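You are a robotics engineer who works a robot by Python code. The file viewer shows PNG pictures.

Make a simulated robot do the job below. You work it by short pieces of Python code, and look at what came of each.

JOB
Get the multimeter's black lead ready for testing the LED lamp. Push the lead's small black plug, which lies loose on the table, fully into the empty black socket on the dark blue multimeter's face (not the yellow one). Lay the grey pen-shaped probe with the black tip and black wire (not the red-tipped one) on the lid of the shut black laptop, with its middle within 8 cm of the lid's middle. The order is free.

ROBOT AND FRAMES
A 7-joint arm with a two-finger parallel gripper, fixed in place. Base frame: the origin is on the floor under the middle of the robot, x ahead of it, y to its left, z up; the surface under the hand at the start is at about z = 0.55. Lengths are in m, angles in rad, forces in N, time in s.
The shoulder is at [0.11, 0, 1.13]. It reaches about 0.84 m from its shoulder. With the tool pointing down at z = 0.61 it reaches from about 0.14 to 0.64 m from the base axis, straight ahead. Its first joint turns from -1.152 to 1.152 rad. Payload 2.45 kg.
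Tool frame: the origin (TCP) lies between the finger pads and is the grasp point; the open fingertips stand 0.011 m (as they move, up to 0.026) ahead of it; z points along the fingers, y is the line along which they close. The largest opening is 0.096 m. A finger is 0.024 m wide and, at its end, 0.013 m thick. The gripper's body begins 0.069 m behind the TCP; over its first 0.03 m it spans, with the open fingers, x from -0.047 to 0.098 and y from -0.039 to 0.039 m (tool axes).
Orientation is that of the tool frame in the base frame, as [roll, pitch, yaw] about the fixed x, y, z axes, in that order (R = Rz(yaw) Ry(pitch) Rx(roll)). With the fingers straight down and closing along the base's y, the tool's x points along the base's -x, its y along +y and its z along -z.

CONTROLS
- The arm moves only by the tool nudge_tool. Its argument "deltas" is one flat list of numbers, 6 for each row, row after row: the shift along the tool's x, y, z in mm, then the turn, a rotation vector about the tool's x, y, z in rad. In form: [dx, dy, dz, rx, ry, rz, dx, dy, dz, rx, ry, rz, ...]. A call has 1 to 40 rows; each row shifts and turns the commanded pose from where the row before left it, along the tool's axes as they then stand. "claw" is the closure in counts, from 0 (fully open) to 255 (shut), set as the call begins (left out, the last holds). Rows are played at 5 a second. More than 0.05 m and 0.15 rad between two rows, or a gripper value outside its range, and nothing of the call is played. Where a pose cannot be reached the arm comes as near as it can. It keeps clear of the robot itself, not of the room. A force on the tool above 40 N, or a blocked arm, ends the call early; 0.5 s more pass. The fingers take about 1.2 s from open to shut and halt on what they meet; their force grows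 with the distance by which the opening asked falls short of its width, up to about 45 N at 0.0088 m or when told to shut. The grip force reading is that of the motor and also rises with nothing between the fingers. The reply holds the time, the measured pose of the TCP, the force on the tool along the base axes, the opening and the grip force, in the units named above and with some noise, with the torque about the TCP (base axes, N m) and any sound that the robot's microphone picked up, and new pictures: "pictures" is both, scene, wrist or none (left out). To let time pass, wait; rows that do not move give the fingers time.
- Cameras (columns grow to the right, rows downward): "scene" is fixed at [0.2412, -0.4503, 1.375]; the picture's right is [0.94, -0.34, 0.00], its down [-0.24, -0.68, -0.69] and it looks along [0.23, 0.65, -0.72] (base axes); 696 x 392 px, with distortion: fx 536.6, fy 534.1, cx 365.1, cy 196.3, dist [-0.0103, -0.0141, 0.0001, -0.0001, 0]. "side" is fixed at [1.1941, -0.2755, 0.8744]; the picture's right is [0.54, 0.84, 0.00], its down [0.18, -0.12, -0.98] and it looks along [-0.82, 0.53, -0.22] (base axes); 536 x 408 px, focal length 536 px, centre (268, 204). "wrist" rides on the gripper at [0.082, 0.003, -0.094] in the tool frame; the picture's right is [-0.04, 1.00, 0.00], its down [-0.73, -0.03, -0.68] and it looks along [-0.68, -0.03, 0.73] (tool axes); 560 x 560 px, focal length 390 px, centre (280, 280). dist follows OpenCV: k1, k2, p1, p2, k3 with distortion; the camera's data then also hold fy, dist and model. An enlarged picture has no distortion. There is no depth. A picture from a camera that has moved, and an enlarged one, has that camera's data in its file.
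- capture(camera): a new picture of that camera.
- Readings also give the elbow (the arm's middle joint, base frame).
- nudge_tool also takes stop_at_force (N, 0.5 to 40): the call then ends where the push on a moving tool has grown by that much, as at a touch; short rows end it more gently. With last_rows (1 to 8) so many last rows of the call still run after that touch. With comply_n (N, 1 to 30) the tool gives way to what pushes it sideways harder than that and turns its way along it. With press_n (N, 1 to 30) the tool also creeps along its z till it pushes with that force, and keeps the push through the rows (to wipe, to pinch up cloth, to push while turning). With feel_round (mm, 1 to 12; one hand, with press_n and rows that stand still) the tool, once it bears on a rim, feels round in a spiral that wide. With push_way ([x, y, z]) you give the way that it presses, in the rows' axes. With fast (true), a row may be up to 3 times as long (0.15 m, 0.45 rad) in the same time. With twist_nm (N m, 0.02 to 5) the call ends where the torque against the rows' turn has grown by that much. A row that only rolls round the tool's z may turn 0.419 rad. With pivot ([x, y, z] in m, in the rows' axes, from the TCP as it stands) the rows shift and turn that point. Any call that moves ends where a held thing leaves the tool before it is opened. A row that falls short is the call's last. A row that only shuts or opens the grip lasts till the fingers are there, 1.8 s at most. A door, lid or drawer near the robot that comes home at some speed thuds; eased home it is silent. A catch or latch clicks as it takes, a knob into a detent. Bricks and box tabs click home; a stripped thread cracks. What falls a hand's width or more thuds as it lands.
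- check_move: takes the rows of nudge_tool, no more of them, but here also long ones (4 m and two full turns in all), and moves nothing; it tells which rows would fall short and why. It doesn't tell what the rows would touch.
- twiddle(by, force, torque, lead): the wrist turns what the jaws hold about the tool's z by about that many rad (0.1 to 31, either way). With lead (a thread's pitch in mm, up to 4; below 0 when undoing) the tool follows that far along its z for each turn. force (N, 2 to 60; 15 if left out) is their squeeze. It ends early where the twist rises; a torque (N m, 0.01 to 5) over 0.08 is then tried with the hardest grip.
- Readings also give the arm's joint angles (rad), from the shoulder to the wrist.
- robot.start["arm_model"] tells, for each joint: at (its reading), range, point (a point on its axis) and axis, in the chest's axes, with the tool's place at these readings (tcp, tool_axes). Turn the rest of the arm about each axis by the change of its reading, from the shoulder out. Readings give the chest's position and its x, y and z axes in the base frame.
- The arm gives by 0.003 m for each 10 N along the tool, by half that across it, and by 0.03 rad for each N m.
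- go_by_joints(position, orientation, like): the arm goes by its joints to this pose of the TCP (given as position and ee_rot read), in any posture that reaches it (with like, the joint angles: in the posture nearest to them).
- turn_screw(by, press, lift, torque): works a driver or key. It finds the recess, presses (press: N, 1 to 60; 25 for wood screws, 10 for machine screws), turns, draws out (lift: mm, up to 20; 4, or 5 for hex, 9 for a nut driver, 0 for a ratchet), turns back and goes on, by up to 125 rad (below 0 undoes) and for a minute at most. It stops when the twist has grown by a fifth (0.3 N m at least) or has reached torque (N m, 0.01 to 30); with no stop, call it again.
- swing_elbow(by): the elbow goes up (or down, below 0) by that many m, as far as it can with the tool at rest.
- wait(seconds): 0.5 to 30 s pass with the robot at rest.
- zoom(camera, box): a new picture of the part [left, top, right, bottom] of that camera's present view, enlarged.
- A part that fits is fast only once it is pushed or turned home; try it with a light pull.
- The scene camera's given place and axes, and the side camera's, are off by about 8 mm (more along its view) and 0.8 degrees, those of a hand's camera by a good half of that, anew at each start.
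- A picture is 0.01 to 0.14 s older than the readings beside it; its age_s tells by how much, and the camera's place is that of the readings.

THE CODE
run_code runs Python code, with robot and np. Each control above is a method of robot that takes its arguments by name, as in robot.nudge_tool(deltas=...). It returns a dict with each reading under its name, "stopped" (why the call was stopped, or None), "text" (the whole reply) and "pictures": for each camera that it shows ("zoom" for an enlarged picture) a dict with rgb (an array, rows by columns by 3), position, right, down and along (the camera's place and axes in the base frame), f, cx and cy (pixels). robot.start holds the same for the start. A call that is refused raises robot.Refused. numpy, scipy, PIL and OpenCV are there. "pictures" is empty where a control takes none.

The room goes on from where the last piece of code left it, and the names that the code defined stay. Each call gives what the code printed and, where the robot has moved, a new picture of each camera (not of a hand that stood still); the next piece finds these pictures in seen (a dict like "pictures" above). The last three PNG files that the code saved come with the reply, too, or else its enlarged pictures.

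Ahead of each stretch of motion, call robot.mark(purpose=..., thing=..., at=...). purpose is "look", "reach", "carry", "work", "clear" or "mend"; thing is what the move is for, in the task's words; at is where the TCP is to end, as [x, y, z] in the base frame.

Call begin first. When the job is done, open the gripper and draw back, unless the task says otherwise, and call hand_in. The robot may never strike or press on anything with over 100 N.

Request:
begin()

```text
The code runs in /workdir/runs/start0.
time_s: 0.0
position: [0.3902, 0.1937, 0.8753]
ee_rot: [3.141, -0.001, -3.141]
contact_force: [0.2, -1.3, 1.2]
wrist_torque: [0.01, -0.06, -0.03]
finger_gap: 0.0961
grasp_force: 0.1
joint angles: [-0.602, 0.668, 0.003, 2.155, -0.009, 0.316, 0.613]
elbow: [0.2929, 0.1249, 1.3672]
chest position: [0.1099, -0.0013, 1.1301]
chest axes: [[1.0, 0.0004, 0.0], [-0.0004, 1.0, 0.0], [0.0, 0.0, 1.0]]
at 0 s; pictures: scene, wrist, side
```

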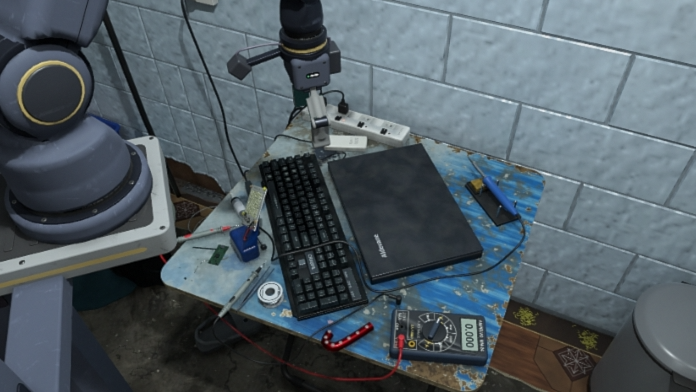

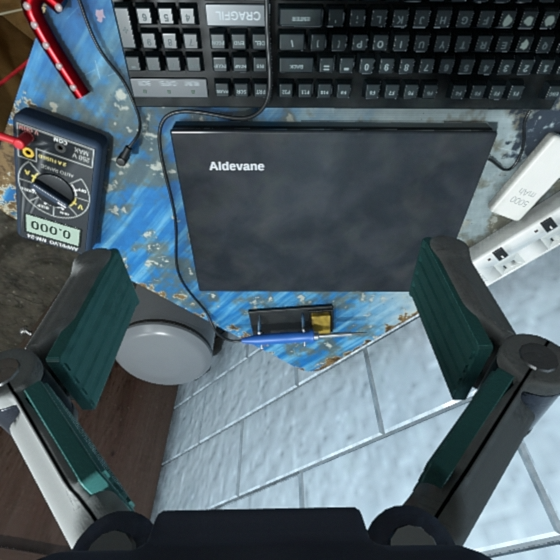

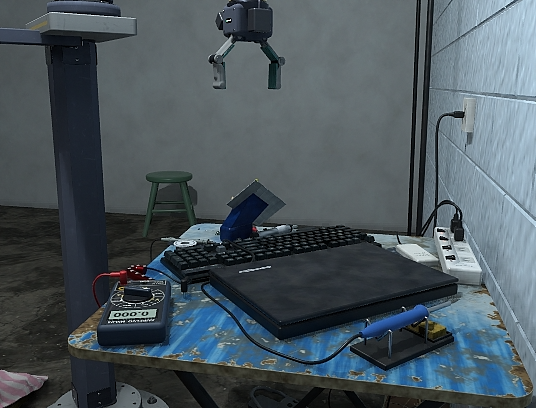

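```python
from PIL import Image
import cv2
print(robot.start.keys())
for k,v in robot.start['pictures'].items():
    print(k,{a:b for a,b in v.items() if a!='rgb'})
print(robot.start['arm_model'])
def zoom(cam,box,name):
    r=robot.zoom(camera=cam,box=box)
    p=r['pictures']['zoom']
    Image.fromarray(p['rgb']).save(name)
    print({a:b for a,b in p.items() if a!='rgb'},p['rgb'].shape)
    return p
z1=zoom('scene',[300,260,520,390],'z1.png')
z2=zoom('scene',[150,180,330,340],'z2.png')
z3=zoom('wrist',[0,80,180,260],'z3.png')
```

```text
dict_keys(['stopped', 'text', 'time_s', 'position', 'ee_rot', 'contact_force', 'wrist_torque', 'finger_gap', 'grasp_force', 'joint angles', 'elbow', 'chest position', 'chest axes', 'pictures', 'arm_model'])
scene {'position': array([ 0.2412, -0.4503,  1.375 ]), 'right': array([ 0.942 , -0.3357,  0.    ]), 'down': array([-0.2419, -0.6789, -0.6933]), 'along': array([ 0.2327,  0.653 , -0.7207]), 'f': 536.6, 'cx': 365.1, 'cy': 196.3, 'fy': 534.1, 'dist': array([-0.0103, -0.0141,  0.0001, -0.0001,  0.    ]), 'model': 'radial', 'age_s': 0.09}
wrist {'position': array([0.3081, 0.1984, 0.9669]), 'right': array([ 3.790e-02,  9.993e-01, -1.000e-04]), 'down': array([ 0.7328, -0.0277,  0.6799]), 'along': array([ 0.6793, -0.0259, -0.7334]), 'f': 389.8, 'cx': 280.0, 'cy': 280.0, 'age_s': 0.03}
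side {'position': array([ 1.1941, -0.2755,  0.8744]), 'right': array([0.54  , 0.8417, 0.    ]), 'down': array([ 0.1842, -0.1182, -0.9758]), 'along': array([-0.8213,  0.5269, -0.2189]), 'f': 536.5, 'cx': 268.0, 'cy': 204.0, 'age_s': 0.099}
{'at': [-0.60144, 0.66864, 0.00401, 2.15618, -0.0082, 0.31678, 0.61191], 'range': [[-1.11701, 1.11701], [-1.46608, 2.05949], [-2.56563, 2.56563], [0.03491, 2.56563], [-2.86234, 2.86234], [-2.00713, 2.00713], [-3.00197, 3.00197]], 'point': [[0.0, 0.0, -0.116], [0.0, 0.0, 0.0], [0.0494, 0.0339, 0.0759], [0.1827, 0.1255, 0.2357], [0.2287, 0.1576, 0.1539], [0.2803, 0.1938, -0.0384], [0.2803, 0.1938, -0.1034]], 'axis': [[0.0, 0.0, -1.0], [-0.5658, 0.8245, 0.0], [0.5112, 0.3508, 0.7846], [-0.5684, 0.8227, 0.0025], [0.2548, 0.179, -0.9503], [-0.5748, 0.8183, 0.0], [0.0, 0.0, -1.0]], 'slides': [False, False, False, False, False, False, False], 'tcp': [0.2803, 0.1938, -0.255], 'tool_axes': [[-1.0, -0.0004, 0.0], [-0.0004, 1.0, 0.0], [0.0, 0.0, -1.0]]}
{'position': array([ 0.2412, -0.4503,  1.375 ]), 'right': array([ 0.942 , -0.3357,  0.    ]), 'down': array([-0.2419, -0.6789, -0.6933]), 'along': array([ 0.2327,  0.653 , -0.7207]), 'f': 1593.4, 'cx': 214.0, 'cy': -190.1, 'age_s': 0.09} (390, 696, 3)
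{'position': array([ 0.2412, -0.4503,  1.375 ]), 'right': array([ 0.942 , -0.3357,  0.    ]), 'down': array([-0.2419, -0.6789, -0.6933]), 'along': array([ 0.2327,  0.653 , -0.7207]), 'f': 1296.5, 'cx': 651.0, 'cy': 39.5, 'age_s': 0.09} (390, 696, 3)
{'position': array([0.3081, 0.1984, 0.9669]), 'right': array([ 3.790e-02,  9.993e-01, -1.000e-04]), 'down': array([ 0.7328, -0.0277,  0.6799]), 'along': array([ 0.6793, -0.0259, -0.7334]), 'f': 1212.7, 'cx': 871.1, 'cy': 622.2, 'age_s': 0.03} (560, 560, 3)
at 0 s; pictures: z1.png, z2.png, z3.png
```

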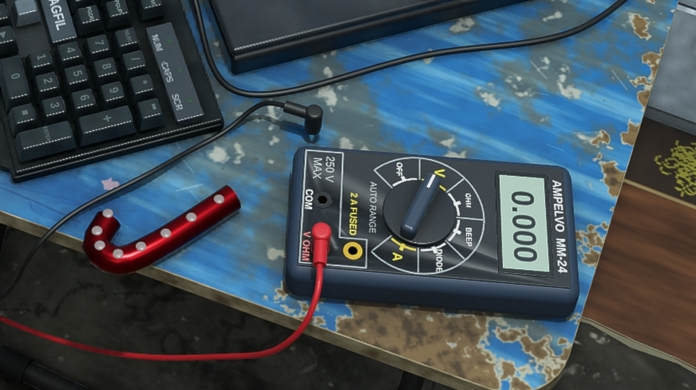

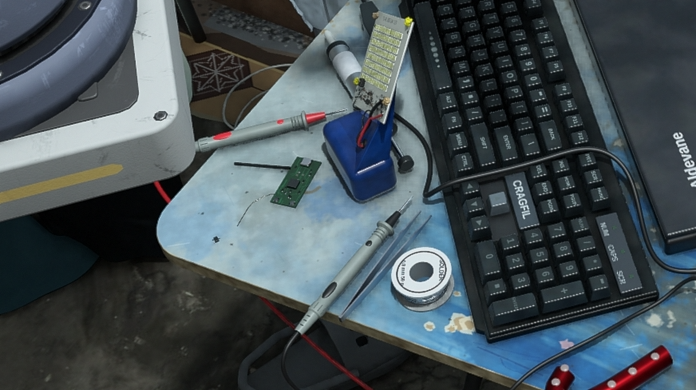

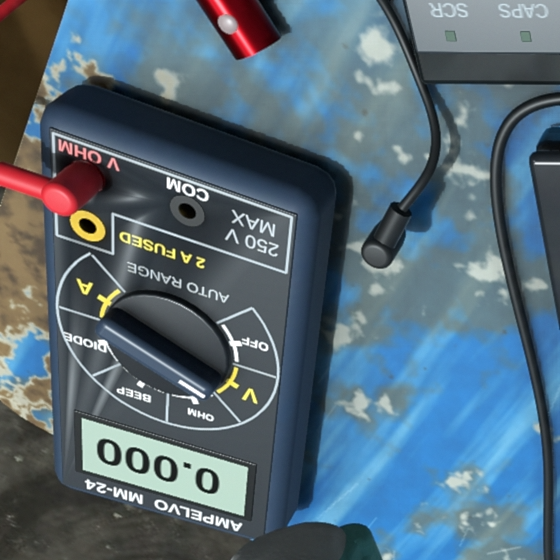

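```python
z4=zoom('scene',[370,280,440,350],'z1.png')
z5=zoom('side',[110,245,210,325],'z2.png')
z6=zoom('wrist',[90,120,160,190],'z3.png')
```

```text
{'position': array([ 0.2412, -0.4503,  1.375 ]), 'right': array([ 0.942 , -0.3357,  0.    ]), 'down': array([-0.2419, -0.6789, -0.6933]), 'along': array([ 0.2327,  0.653 , -0.7207]), 'f': 2964.4, 'cx': 127.1, 'cy': -464.6, 'age_s': 0.09} (390, 696, 3)
{'position': array([ 1.1941, -0.2755,  0.8744]), 'right': array([0.54  , 0.8417, 0.    ]), 'down': array([ 0.1842, -0.1182, -0.9758]), 'along': array([-0.8213,  0.5269, -0.2189]), 'f': 2736.3, 'cx': 818.8, 'cy': -209.1, 'age_s': 0.099} (408, 536, 3)
{'position': array([0.3081, 0.1984, 0.9669]), 'right': array([ 3.790e-02,  9.993e-01, -1.000e-04]), 'down': array([ 0.7328, -0.0277,  0.6799]), 'along': array([ 0.6793, -0.0259, -0.7334]), 'f': 3118.3, 'cx': 1520.0, 'cy': 1280.0, 'age_s': 0.03} (560, 560, 3)
at 0 s; pictures: z1.png, z2.png, z3.png
```

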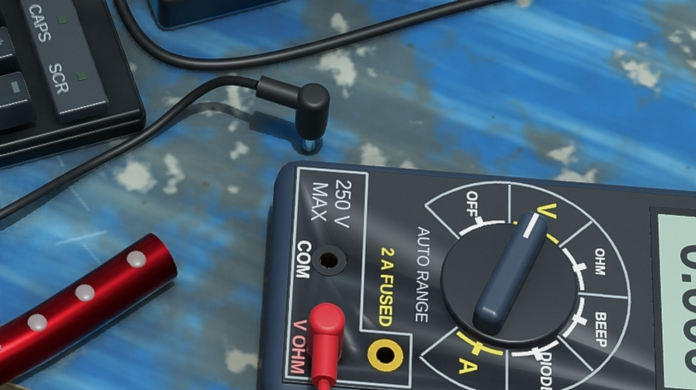

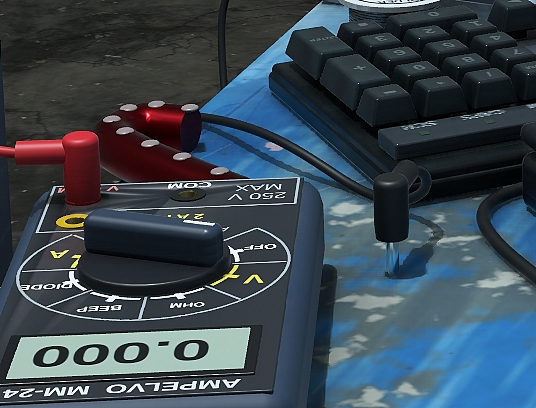

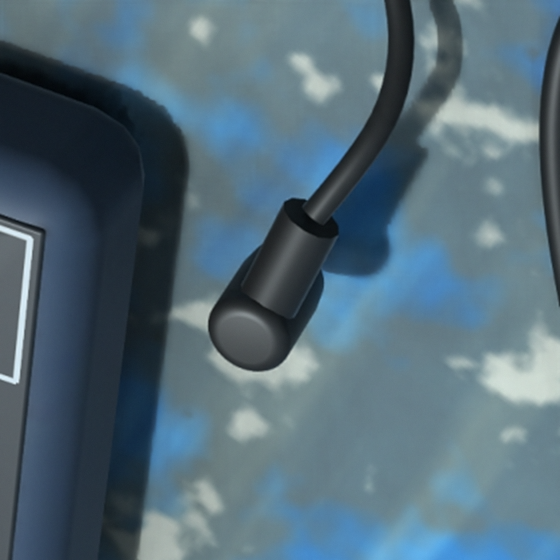

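```python
from scipy.spatial.transform import Rotation as Rot
np.set_printoptions(precision=4,suppress=True)
def ray(p,u,v):
    fy=p.get('fy',p['f'])
    x=(u-p['cx'])/p['f']; y=(v-p['cy'])/fy
    if 'dist' in p:
        K=np.array([[p['f'],0,p['cx']],[0,fy,p['cy']],[0,0,1]])
        x,y=cv2.undistortPoints(np.array([[[u,v]]],float),K,np.array(p['dist']))[0,0]
    d=x*np.array(p['right'])+y*np.array(p['down'])+np.array(p['along'])
    return np.array(p['position']),d/np.linalg.norm(d)
def onz(p,u,v,z):
    o,d=ray(p,u,v); return o+d*(z-o[2])/d[2]
def tri(*obs):
    A=np.zeros((3,3));b=np.zeros(3);rs=[ray(*o) for o in obs]
    for o,d in rs:
        M=np.eye(3)-np.outer(d,d);A+=M;b+=M@o
    X=np.linalg.solve(A,b)
    return X,[round(float(np.linalg.norm(np.cross(X-o,d))),4) for o,d in rs]
def proj(p,X):
    q=np.array(X)-p['position'];z=q@p['along']
    return np.array([p['cx']+p['f']*(q@p['right'])/z,p['cy']+p.get('fy',p['f'])*(q@p['down'])/z])
print('plug top',tri((z4,314,95),(z5,391,177),(z6,246,338)))
print('plug top',tri((z4,314,95),(z6,246,338)),tri((z4,314,95),(z5,391,177)),tri((z5,391,177),(z6,246,338)))
print('plug tip',tri((z4,309,151),(z5,392,276)))
print('socket',tri((z4,329,260),(z5,187,195),(z3,187,210)))
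print('red top',tri((z4,326,317),(z5,80,135),(z3,59,200)))
print('yellow',tri((z4,385,355),(z5,76,220),(z3,88,226)))
print('relief end',tri((z4,259,86),(z6,311,214)))
z7=zoom('scene',[205,250,295,330],'z1.png')
z8=zoom('side',[140,205,240,275],'z2.png')
z9=zoom('scene',[300,130,510,300],'z3.png')
```

```text
plug top (array([0.4802, 0.0261, 0.5835]), [0.0112, 0.0057, 0.0078])
plug top (array([0.4804, 0.0231, 0.5803]), [0.0091, 0.0091]) (array([0.4736, 0.0284, 0.5791]), [0.0069, 0.0069]) (array([0.487 , 0.0277, 0.5882]), [0.0011, 0.0011])
plug tip (array([0.473 , 0.0278, 0.5475]), [0.0069, 0.0069])
socket (array([ 0.462 , -0.0301,  0.5838]), [0.0109, 0.0056, 0.0078])
red top (array([ 0.4491, -0.0566,  0.6032]), [0.0112, 0.006, 0.0079])
yellow (array([ 0.4656, -0.0644,  0.5845]), [0.0113, 0.0061, 0.008])
relief end (array([0.4664, 0.0347, 0.5754]), [0.0089, 0.0089])
{'position': array([ 0.2412, -0.4503,  1.375 ]), 'right': array([ 0.942 , -0.3357,  0.    ]), 'down': array([-0.2419, -0.6789, -0.6933]), 'along': array([ 0.2327,  0.653 , -0.7207]), 'f': 2593.0, 'cx': 904.7, 'cy': -260.9, 'age_s': 0.09} (390, 696, 3)
{'position': array([ 1.1941, -0.2755,  0.8744]), 'right': array([0.54  , 0.8417, 0.    ]), 'down': array([ 0.1842, -0.1182, -0.9758]), 'along': array([-0.8213,  0.5269, -0.2189]), 'f': 2875.8, 'cx': 686.1, 'cy': 11.0, 'age_s': 0.099} (408, 536, 3)
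{'position': array([ 0.2412, -0.4503,  1.375 ]), 'right': array([ 0.942 , -0.3357,  0.    ]), 'down': array([-0.2419, -0.6789, -0.6933]), 'along': array([ 0.2327,  0.653 , -0.7207]), 'f': 1222.5, 'cx': 256.8, 'cy': 151.9, 'age_s': 0.09} (390, 696, 3)
at 0 s; pictures: z1.png, z2.png, z3.png
```

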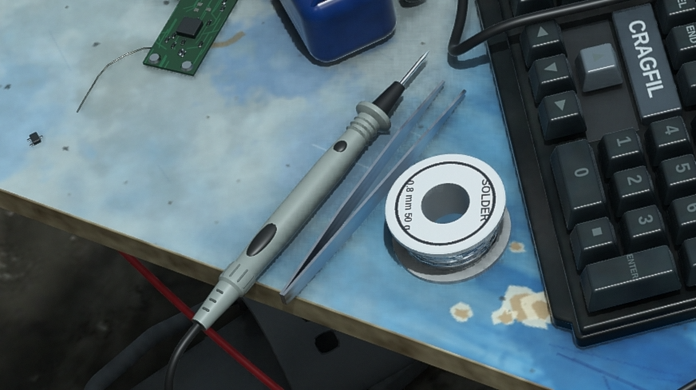

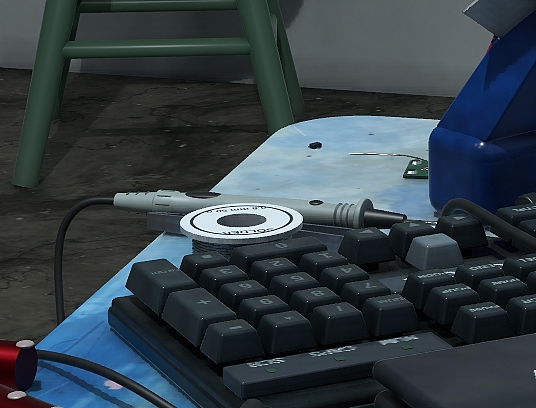

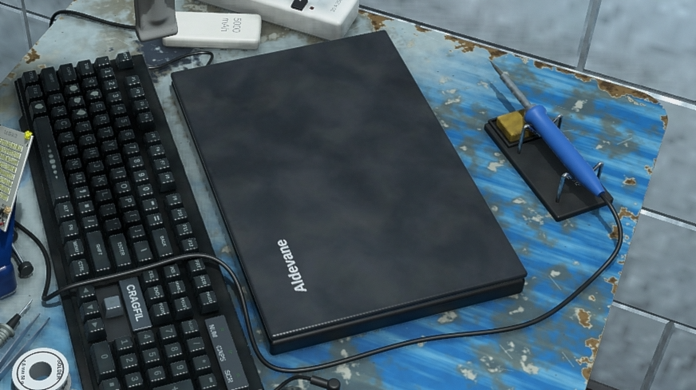

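```python
z10=zoom('scene',[190,270,410,392],'z1.png')
im=z10['rgb'].astype(float)/255
Image.fromarray((im**0.55*255).astype(np.uint8)).resize((1392,780),Image.LANCZOS).save('z1.png')
z11=zoom('side',[60,200,260,408],'z2.png')
z12=zoom('side',[190,10,300,100],'z3.png')
```

```text
{'position': array([ 0.2412, -0.4503,  1.375 ]), 'right': array([ 0.942 , -0.3357,  0.    ]), 'down': array([-0.2419, -0.6789, -0.6933]), 'along': array([ 0.2327,  0.653 , -0.7207]), 'f': 1693.0, 'cx': 554.0, 'cy': -233.2, 'age_s': 0.09} (390, 696, 3)
{'position': array([ 1.1941, -0.2755,  0.8744]), 'right': array([0.54  , 0.8417, 0.    ]), 'down': array([ 0.1842, -0.1182, -0.9758]), 'along': array([-0.8213,  0.5269, -0.2189]), 'f': 1052.4, 'cx': 479.8, 'cy': 7.8, 'age_s': 0.099} (408, 536, 3)
{'position': array([ 1.1941, -0.2755,  0.8744]), 'right': array([0.54  , 0.8417, 0.    ]), 'down': array([ 0.1842, -0.1182, -0.9758]), 'along': array([-0.8213,  0.5269, -0.2189]), 'f': 2432.3, 'cx': 372.3, 'cy': 879.5, 'age_s': 0.099} (408, 536, 3)
at 0 s; pictures: z1.png, z2.png, z3.png
```

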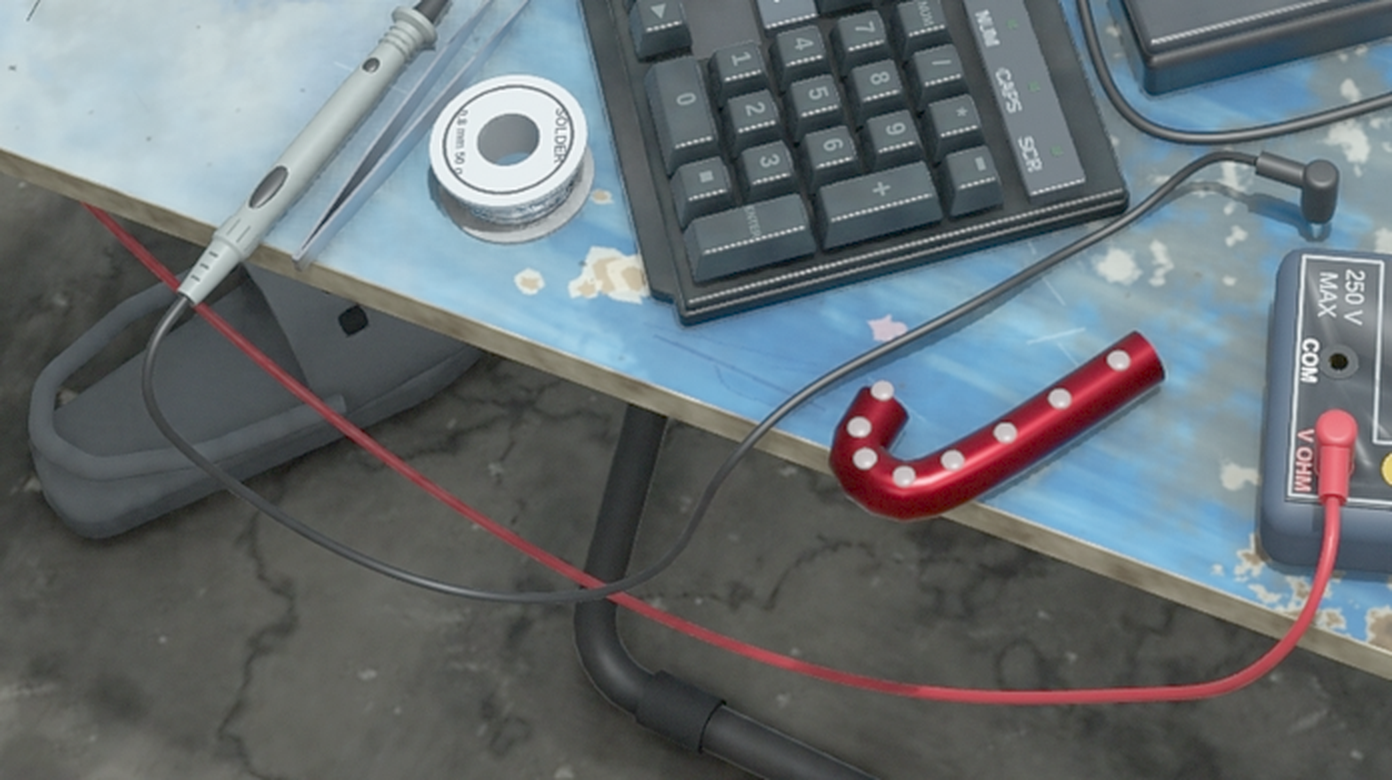

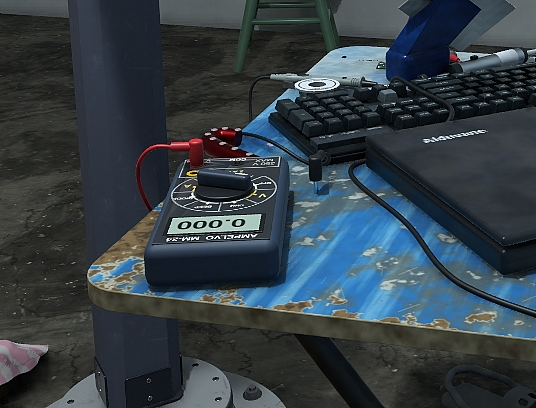

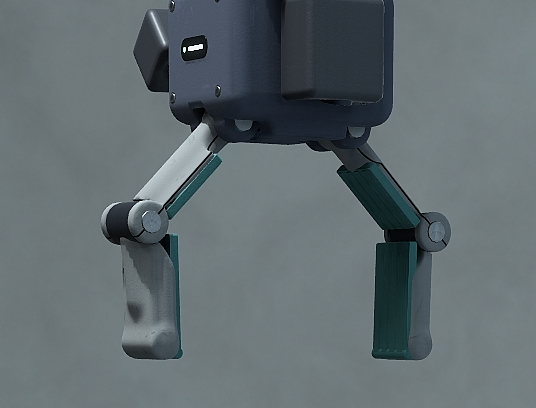

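```python
def zoomq(cam,box):
    return robot.zoom(camera=cam,box=box)['pictures']['zoom']
def save(p,name,s=2,g=0.75):
    im=p['rgb'].astype(float)/255
    h,w=im.shape[:2]
    Image.fromarray((im**g*255).astype(np.uint8)).resize((w*s,h*s),Image.LANCZOS).save(name)
a1=zoomq('scene',[280,80,360,160]); save(a1,'z1.png')
a2=zoomq('side',[190,220,500,400]); save(a2,'z2.png')
a3=robot.capture(camera='wrist')['pictures']['wrist']; save(a3,'z3.png')
```

```text
at 0 s; pictures: z1.png, z2.png, z3.png
```

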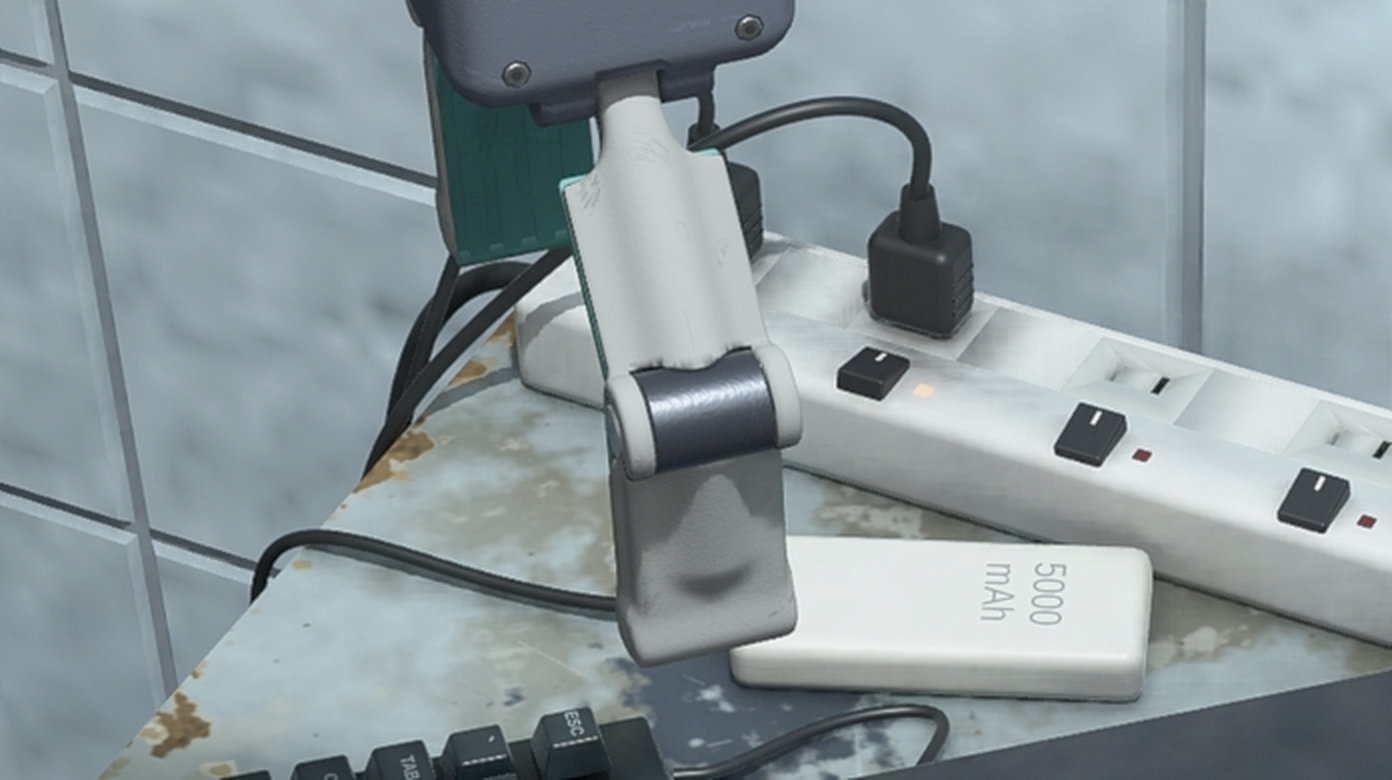

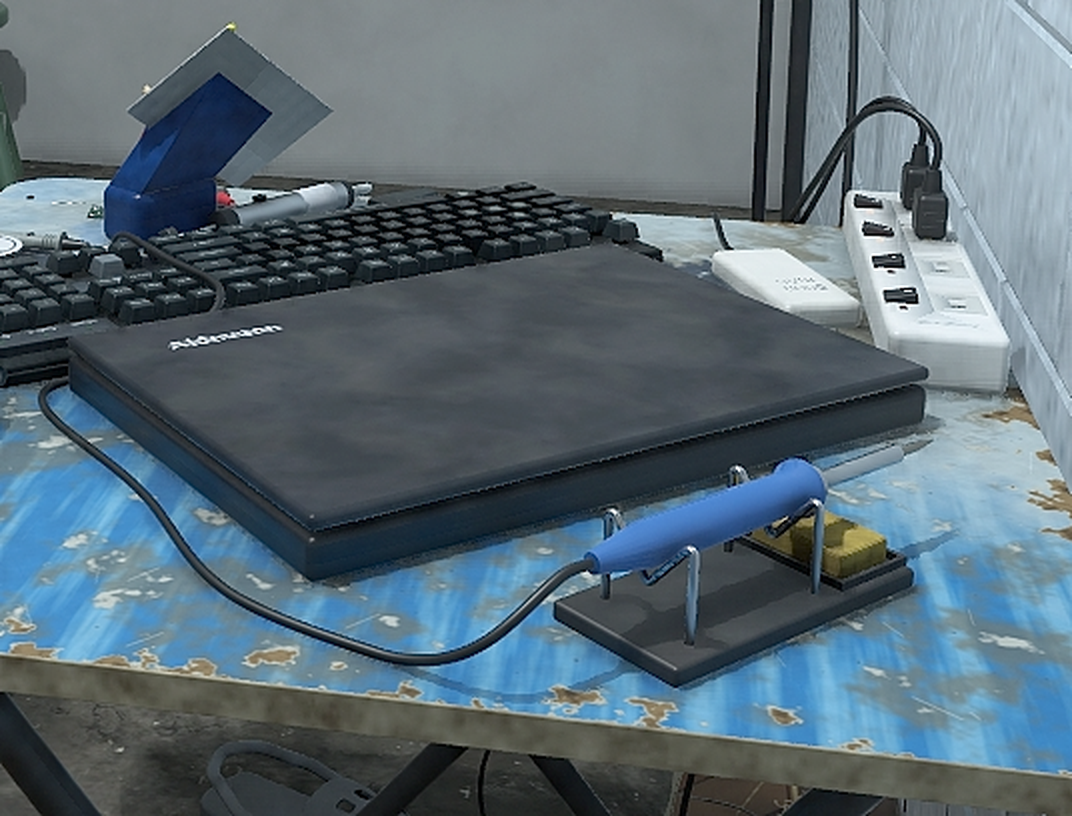

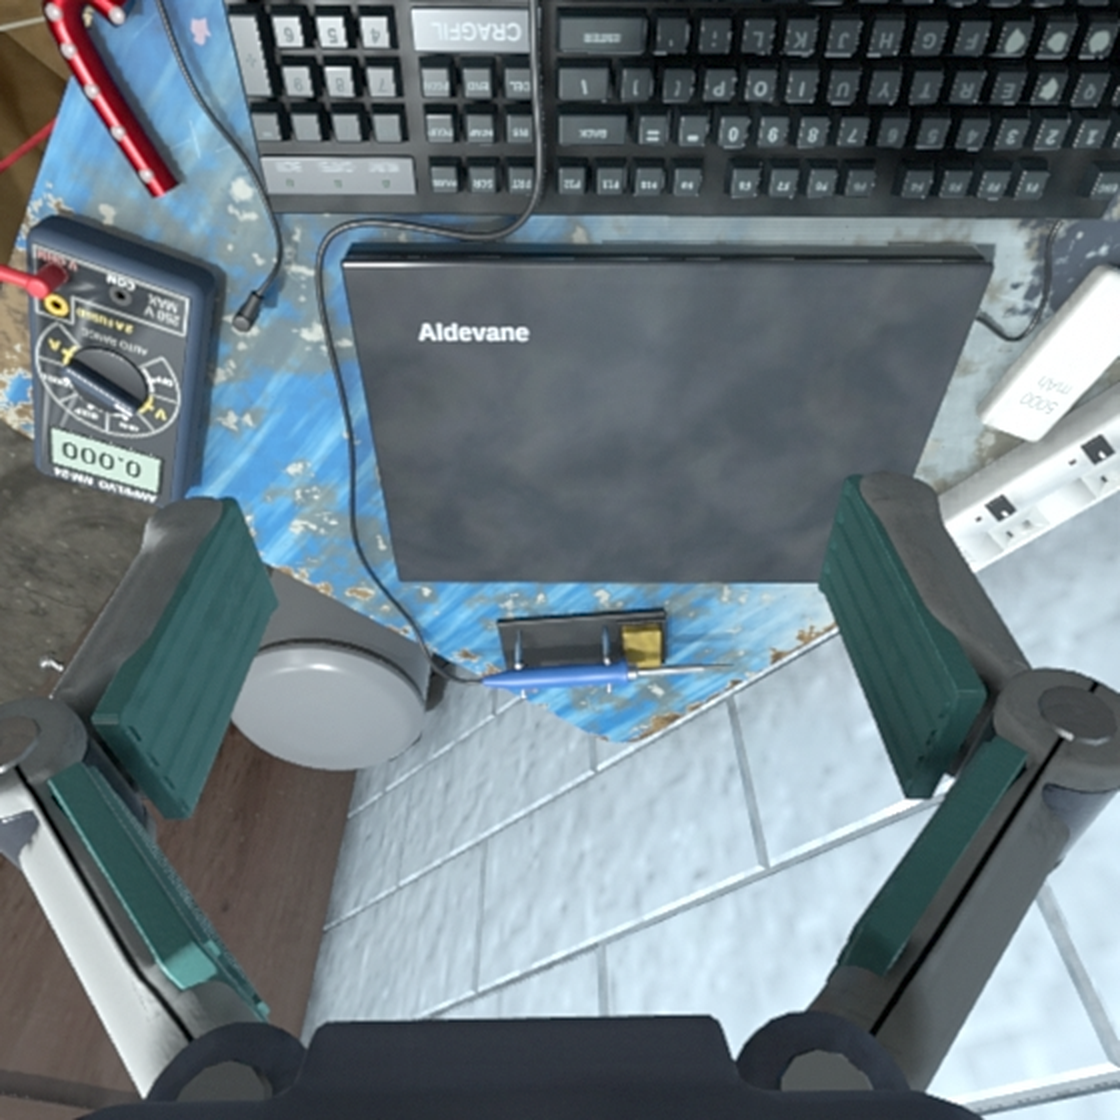

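```python
from scipy.optimize import least_squares
def pose(r): return np.array(r['position']),Rot.from_euler('xyz',r['ee_rot']).as_matrix()
P0,R0=pose(robot.start)
OBS=[]  # name, cam, pic, u, v, sigma px
KNOWN={} # name -> (X, sigma)
def ob(n,cam,p,u,v,s=1,sig=None): 
    f0={'scene':536,'side':536,'wrist':390}[cam]
    OBS.append((n,cam,p,u/s,v/s,(sig or max(1.0/s*1.5,0.35*p['f']/f0))))
ob('ptop','scene',z4,314,95);ob('ptop','side',z5,391,177);ob('ptop','wrist',z6,246,338)
ob('ptip','scene',z4,309,151);ob('ptip','side',z5,392,276)
ob('sock','scene',z4,329,260);ob('sock','side',z5,187,195);ob('sock','wrist',z3,187,210)
ob('rtop','scene',z4,326,317);ob('rtop','side',z5,80,135);ob('rtop','wrist',z3,59,200)
ob('yel','scene',z4,385,355);ob('yel','side',z5,76,220);ob('yel','wrist',z3,88,226)
ob('rel','scene',z4,259,86);ob('rel','wrist',z6,311,214)
ob('L1','scene',z9,268,336);ob('L1','side',a2,69,339,2);ob('L1','wrist',a3,343,264,2)
ob('L2','scene',z9,526,273);ob('L2','side',a2,311,519,2);ob('L2','wrist',a3,399,581,2)
ob('L3','scene',z9,385,30);ob('L3','side',a2,927,368,2)
ob('L4','scene',z9,172,73);ob('L4','wrist',a3,992,264,2)
ob('iron','scene',z9,490,60);ob('iron','side',a2,933,441,2);ob('iron','wrist',a3,735,665,2)
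ob('ironb','scene',z9,605,197);ob('ironb','side',a2,590,563,2);ob('ironb','wrist',a3,484,681,2)
ob('dot1','scene',z4,136,259);ob('dot1','wrist',z3,227,23)
ob('scr','scene',z4,82,76);ob('scr','wrist',z3,451,36);ob('scr','side',z5,424,133)
ob('pb','scene',z7,341,146);ob('pb','side',z8,316,202)
ob('prear','scene',z7,199,323);ob('prear','side',z8,115,201)
ob('pcone','scene',z7,399,87);ob('pcone','side',z8,405,218)
ob('spool','scene',z7,445,203);ob('spool','side',z8,241,220)
for n,l in dict(fLn=(.011,-.048,.011),fLf=(-.011,-.048,.011),fRn=(.011,.048,.011),fRf=(-.011,.048,.011)).items():
    KNOWN[n]=(P0+R0@np.array(l),0.001)
ob('fLn','wrist',a3,236,499,2,2);ob('fLf','wrist',a3,279,602,2,2);ob('fRn','wrist',a3,847,477,2,2);ob('fRf','wrist',a3,818,585,2,2)
ob('fRn','side',z12,373,358);ob('fRf','side',z12,408,359);ob('fLf','side',z12,183,358)
ob('fRn','scene',a1,457,265,2)
CAL={c:np.zeros(6) for c in ('scene','side','wrist')}
def corr(p,cam,cal=None):
    c=(cal or CAL)[cam]
    A=np.array([p['right'],p['down'],p['along']]).T
    A2=A@Rot.from_rotvec(c[3:]).as_matrix()
    q=dict(p);q['position']=np.array(p['position'])+A@c[:3];q['right'],q['down'],q['along']=A2.T
    return q
PTS={}
def ba(verbose=True):
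    names=sorted({o[0] for o in OBS})
    X0=[]
    for n in names:
        if n in KNOWN: X0.append(KNOWN[n][0])
        else: X0.append(tri(*[(corr(o[2],o[1]),o[3],o[4]) for o in OBS if o[0]==n])[0])
    cams=['scene','side','wrist']
    def res(x):
        cal={c:x[6*i:6*i+6] for i,c in enumerate(cams)}
        X=dict(zip(names,x[18:].reshape(-1,3)))
        r=[]
        for n,c,p,u,v,s in OBS: r+=list((proj(corr(p,c,cal),X[n])-[u,v])/s)
        for n in names:
            if n in KNOWN: r+=list((X[n]-KNOWN[n][0])/KNOWN[n][1])
        for c in cams:
            k=0.55 if c=='wrist' else 1
            r+=list(cal[c]/(k*np.array([.005,.005,.009,.009,.009,.009])))
        return np.array(r)
    s=least_squares(res,np.r_[np.concatenate([CAL[c] for c in cams]),np.ravel(X0)],x_scale=0.01,loss='soft_l1',f_scale=2)
    for i,c in enumerate(cams): CAL[c]=s.x[6*i:6*i+6]
    sd=np.sqrt(np.diag(np.linalg.inv(s.jac.T@s.jac)))[18:].reshape(-1,3)
    PTS.update(dict(zip(names,s.x[18:].reshape(-1,3))))
    if verbose:
        print(CAL)
        r=res(s.x)
        for n,d in zip(names,sd): print(n,PTS[n],'sd',d,[ (o[1][:2],round(float(np.hypot(*r[2*i:2*i+2])),1)) for i,o in enumerate(OBS) if o[0]==n])
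ba()
```

```text
{'scene': array([ 0.0053, -0.0031,  0.0089,  0.0061,  0.0016, -0.0005]), 'side': array([-0.0014, -0.0007, -0.0028, -0.0023, -0.0027, -0.0081]), 'wrist': array([ 0.0015, -0.0063,  0.0002,  0.0024, -0.0021,  0.002 ])}
L1 [0.4523 0.0862 0.5793] sd [0.0017 0.0015 0.0021] [('sc', 2.6), ('si', 1.0), ('wr', 1.3)]
L2 [0.672  0.075  0.5791] sd [0.0026 0.0018 0.0022] [('sc', 0.7), ('si', 0.2), ('wr', 0.6)]
L3 [0.6877 0.3989 0.5791] sd [0.0028 0.0026 0.0025] [('sc', 0.1), ('si', 0.0)]
L4 [0.4668 0.4077 0.5791] sd [0.0026 0.0035 0.0051] [('sc', 0.9), ('wr', 0.5)]
dot1 [ 0.4117 -0.0002  0.5686] sd [0.0016 0.0018 0.0023] [('sc', 0.2), ('wr', 0.1)]
fLf [0.4016 0.1456 0.8647] sd [0.0008 0.0007 0.0007] [('wr', 0.5), ('si', 0.1)]
fLn [0.379  0.1453 0.8643] sd [0.0008 0.0008 0.0009] [('wr', 0.3)]
fRf [0.402  0.2419 0.8643] sd [0.0008 0.0007 0.0007] [('wr', 0.4), ('si', 0.6)]
fRn [0.3784 0.2417 0.8643] sd [0.0008 0.0007 0.0007] [('wr', 0.2), ('si', 0.3), ('sc', 0.2)]
iron [0.759  0.3117 0.589 ] sd [0.0029 0.002  0.0023] [('sc', 0.8), ('si', 0.4), ('wr', 0.3)]
ironb [0.7698 0.1222 0.5904] sd [0.0031 0.0019 0.0023] [('sc', 1.7), ('si', 0.4), ('wr', 1.0)]
pb [0.2425 0.1647 0.5645] sd [0.0017 0.0016 0.0024] [('sc', 0.2), ('si', 0.2)]
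pcone [0.269 0.188 0.561] sd [0.0017 0.0017 0.0024] [('sc', 1.2), ('si', 1.2)]
prear [0.1795 0.1099 0.5578] sd [0.002  0.0018 0.0025] [('sc', 0.7), ('si', 0.9)]
ptip [0.4807 0.0274 0.5518] sd [0.0018 0.0018 0.0023] [('sc', 0.2), ('si', 0.1)]
ptop [0.4809 0.0277 0.5832] sd [0.0016 0.0017 0.002 ] [('sc', 0.3), ('si', 0.4), ('wr', 0.1)]
rel [0.4669 0.0392 0.5786] sd [0.0016 0.0016 0.0022] [('sc', 0.4), ('wr', 0.2)]
rtop [ 0.4501 -0.0548  0.6023] sd [0.0016 0.002  0.002 ] [('sc', 0.2), ('si', 0.4), ('wr', 0.3)]
scr [0.4176 0.0672 0.57  ] sd [0.0015 0.0015 0.0021] [('sc', 0.2), ('wr', 0.3), ('si', 0.3)]
sock [ 0.4629 -0.0283  0.5831] sd [0.0017 0.0019 0.0021] [('sc', 0.7), ('si', 0.4), ('wr', 0.3)]
spool [0.2735 0.1207 0.5725] sd [0.0016 0.0016 0.0023] [('sc', 0.0), ('si', 0.0)]
yel [ 0.4666 -0.0626  0.5836] sd [0.0017 0.0021 0.0021] [('sc', 0.2), ('si', 0.4), ('wr', 0.3)]
at 0 s; pictures: none, as the robot has not moved
```

```python
def ortho(p,cam,z,xr,yr,res=0.00025):
    q=corr(p,cam)
    xs=np.arange(xr[0],xr[1],res);ys=np.arange(yr[1],yr[0],-res)
    X,Y=np.meshgrid(xs,ys);Q=np.stack([X,Y,np.full_like(X,z)],-1)-q['position']
    d=Q@q['along']
    u=q['cx']+q['f']*(Q@q['right'])/d;v=q['cy']+q.get('fy',q['f'])*(Q@q['down'])/d
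    im=cv2.remap(p['rgb'],(u-.5).astype(np.float32),(v-.5).astype(np.float32),cv2.INTER_CUBIC)
    return im,(lambda P:(int(round((P[0]-xr[0])/res)),int(round((yr[1]-P[1])/res))))
def drawf(im,tp,c,xang,gap,col=(0,255,0)):
    ex=np.array([np.cos(xang),np.sin(xang)]);ey=np.array([ex[1],-ex[0]])
    for s in(1,-1):
        pts=[c[:2]+a*ex+s*b*ey for a,b in[(-.012,gap/2),(.012,gap/2),(.012,gap/2+.013),(-.012,gap/2+.013)]]
        cv2.polylines(im,[np.array([tp(q) for q in pts])],True,col,1)
im,tp=ortho(z1,'scene',0.583,(0.33,0.63),(-0.12,0.1),0.0003)
drawf(im,tp,PTS['ptop'],np.radians(141),0.024)
drawf(im,tp,PTS['sock'],np.radians(141),0.018,(255,255,0))
cv2.circle(im,tp(PTS['rtop']),17,(255,255,255),1)
Image.fromarray(im).save('z1.png')
im,tp=ortho(z2,'scene',0.558,(0.1,0.4),(0.02,0.3),0.0003)
drawf(im,tp,np.array([0.232,0.1555]),np.radians(221),0.024)
Image.fromarray(im).save('z2.png')
```

```text
at 0 s; pictures: z1.png, z2.png
```

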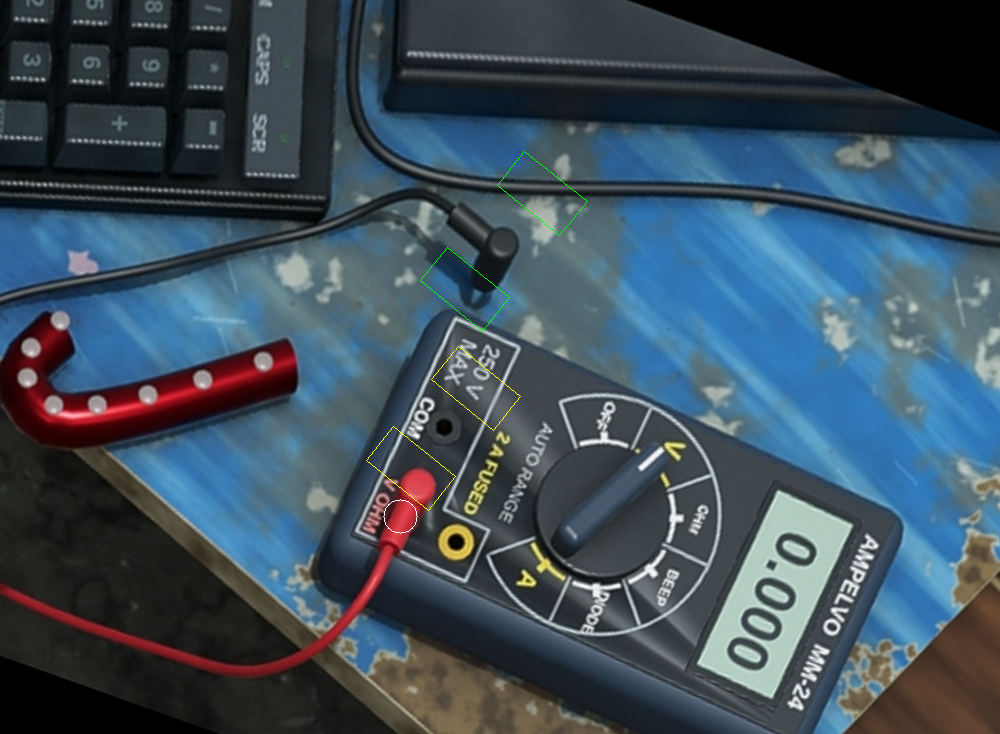

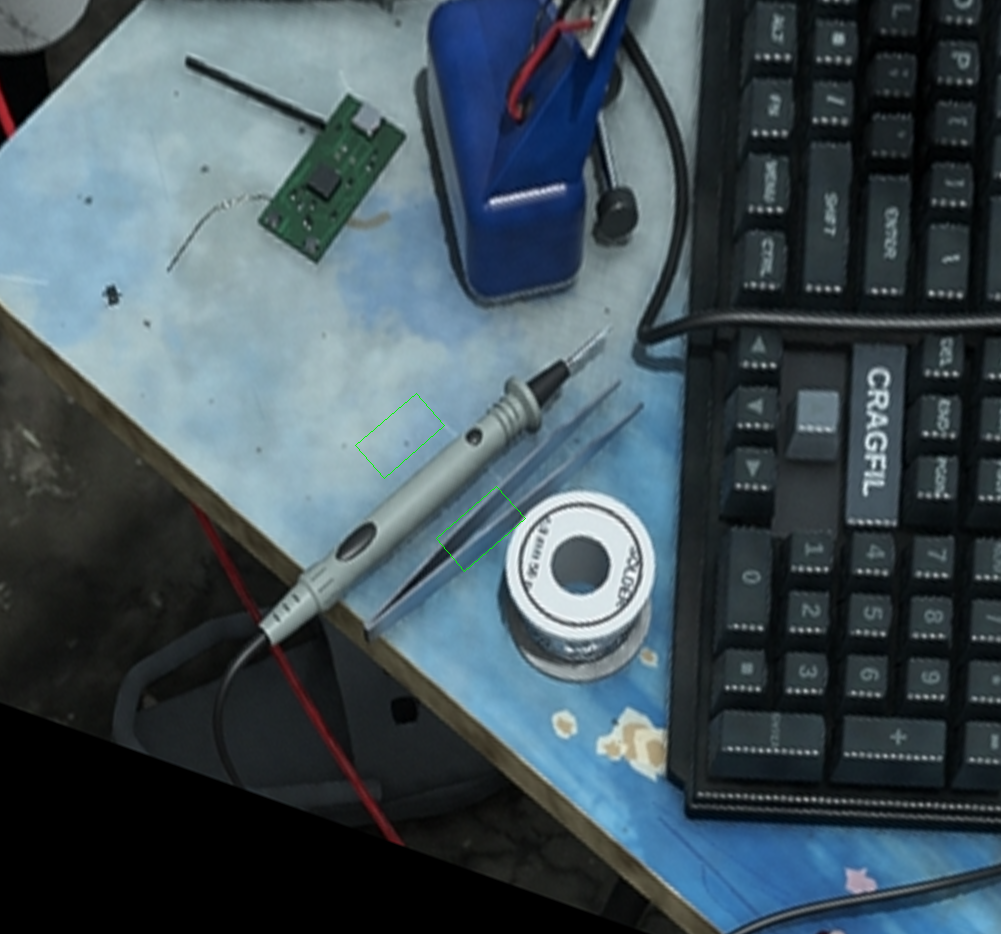

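```python
from scipy.interpolate import CubicSpline
from scipy.spatial.transform import Slerp
def Rdown(deg):
    a=np.radians(deg);ex=np.array([np.cos(a),np.sin(a),0]);ez=np.array([0,0,-1.])
    return np.array([ex,np.cross(ez,ex),ez]).T
CMD=[P0.copy(),Rdown(180)]
def rows_from(poses,start=None):
    P,R=start or CMD;out=[]
    for P2,R2 in poses:
        out+=list(R.T@(P2-P)*1000)+list(Rot.from_matrix(R.T@R2).as_rotvec());P,R=P2,R2
    return [float(x) for x in out]
def bez(pts,t):
    pts=[np.array(p,float) for p in pts]
    while len(pts)>1: pts=[a*(1-t)+b*t for a,b in zip(pts,pts[1:])]
    return pts[0]
def path(ctrl,R2,n,rspan=(0,1)):
    pts=[CMD[0]]+list(ctrl)
    ts=np.linspace(0,1,400);C=np.array([bez(pts,t) for t in ts])
    L=np.r_[0,np.cumsum(np.linalg.norm(np.diff(C,axis=0),axis=1))]+ts*1e-9
    sl=Slerp([0,1],Rot.from_matrix([CMD[1],R2]));out=[]
    for i in range(1,n+1):
        s=(1-np.cos(np.pi*i/n))/2
        t=np.interp(s*L[-1],L,ts)
        out.append((bez(pts,t),sl(float(np.clip((s-rspan[0])/(rspan[1]-rspan[0]),0,1))).as_matrix()))
    return out
def show(r):
    print({k:r[k] for k in ('stopped','time_s','position','ee_rot','contact_force','wrist_torque','finger_gap','grasp_force','joint angles')})
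def go(poses,**kw):
    global LAST
    r=robot.nudge_tool(deltas=rows_from(poses),**kw);LAST=r
    if r['stopped'] or 'press_n' in kw: CMD[0],CMD[1]=pose(r)
    else: CMD[0],CMD[1]=poses[-1][0].copy(),poses[-1][1].copy()
    show(r);print('cmd',CMD[0]);return r
Rg=Rdown(149)
tgt=np.array([0.4809,0.0277,0.635])+Rg[:,0]*0.001
pp=path([tgt+[0,0,0.12],tgt],Rg,16,(0,0.85))
print(robot.check_move(deltas=rows_from(pp))['text'])
robot.mark(purpose='reach',thing='small black plug',at=[0.480,0.028,0.595])
r=go(pp,claw=210)
```

```text
every row is in reach
{'stopped': None, 'time_s': 3.6, 'position': [0.4809, 0.0287, 0.6345], 'ee_rot': [3.141, 0.002, 2.603], 'contact_force': [0.6, -0.9, -0.5], 'wrist_torque': [0.0, 0.0, 0.0], 'finger_gap': 0.0163, 'grasp_force': 0.1, 'joint angles': [-0.08, 1.433, -0.005, 1.641, 0.073, 0.065, 0.546]}
cmd [0.48   0.0282 0.635 ]
at 4 s; pictures: scene, wrist, side
```

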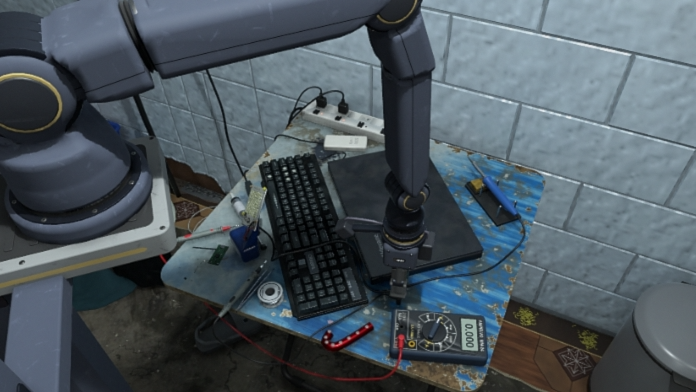

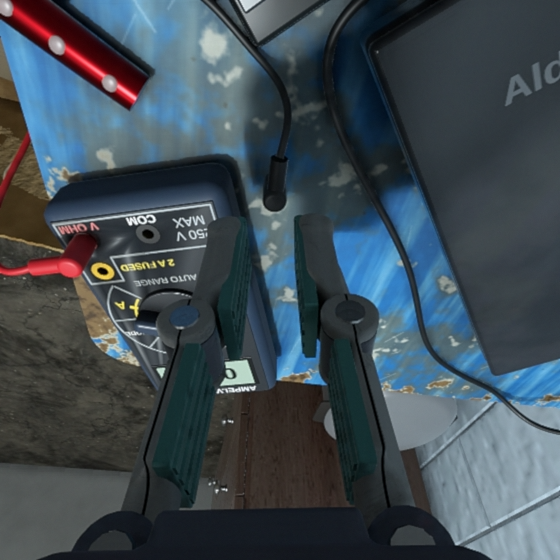

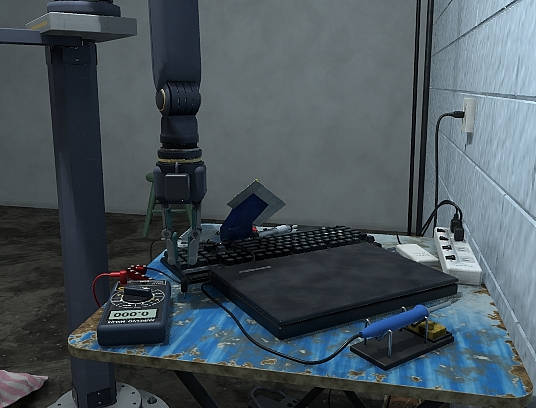

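```python
b1=zoomq('wrist',[200,140,340,280]); save(b1,'z1.png',2,0.6)
b2=zoomq('side',[140,240,230,310]); save(b2,'z2.png',2,0.6)
b3=zoomq('scene',[365,265,435,335]); save(b3,'z3.png',2,0.6)
b4=zoomq('wrist',[40,140,240,340])
b5=robot.capture(camera='wrist');print(b5['text']);b5=b5['pictures']['wrist']
for b in (b1,b4,b5): print(b['position'],b['right'],b['along'])
```

```text
taken
[0.41  0.073 0.726] [0.5479 0.8365 0.0014] [ 0.5693 -0.3716 -0.7334]
[0.41  0.073 0.726] [0.5479 0.8365 0.0014] [ 0.5693 -0.3716 -0.7334]
[0.41  0.073 0.726] [0.5479 0.8365 0.0014] [ 0.5693 -0.3716 -0.7334]
at 4 s; pictures: z1.png, z2.png, z3.png
```

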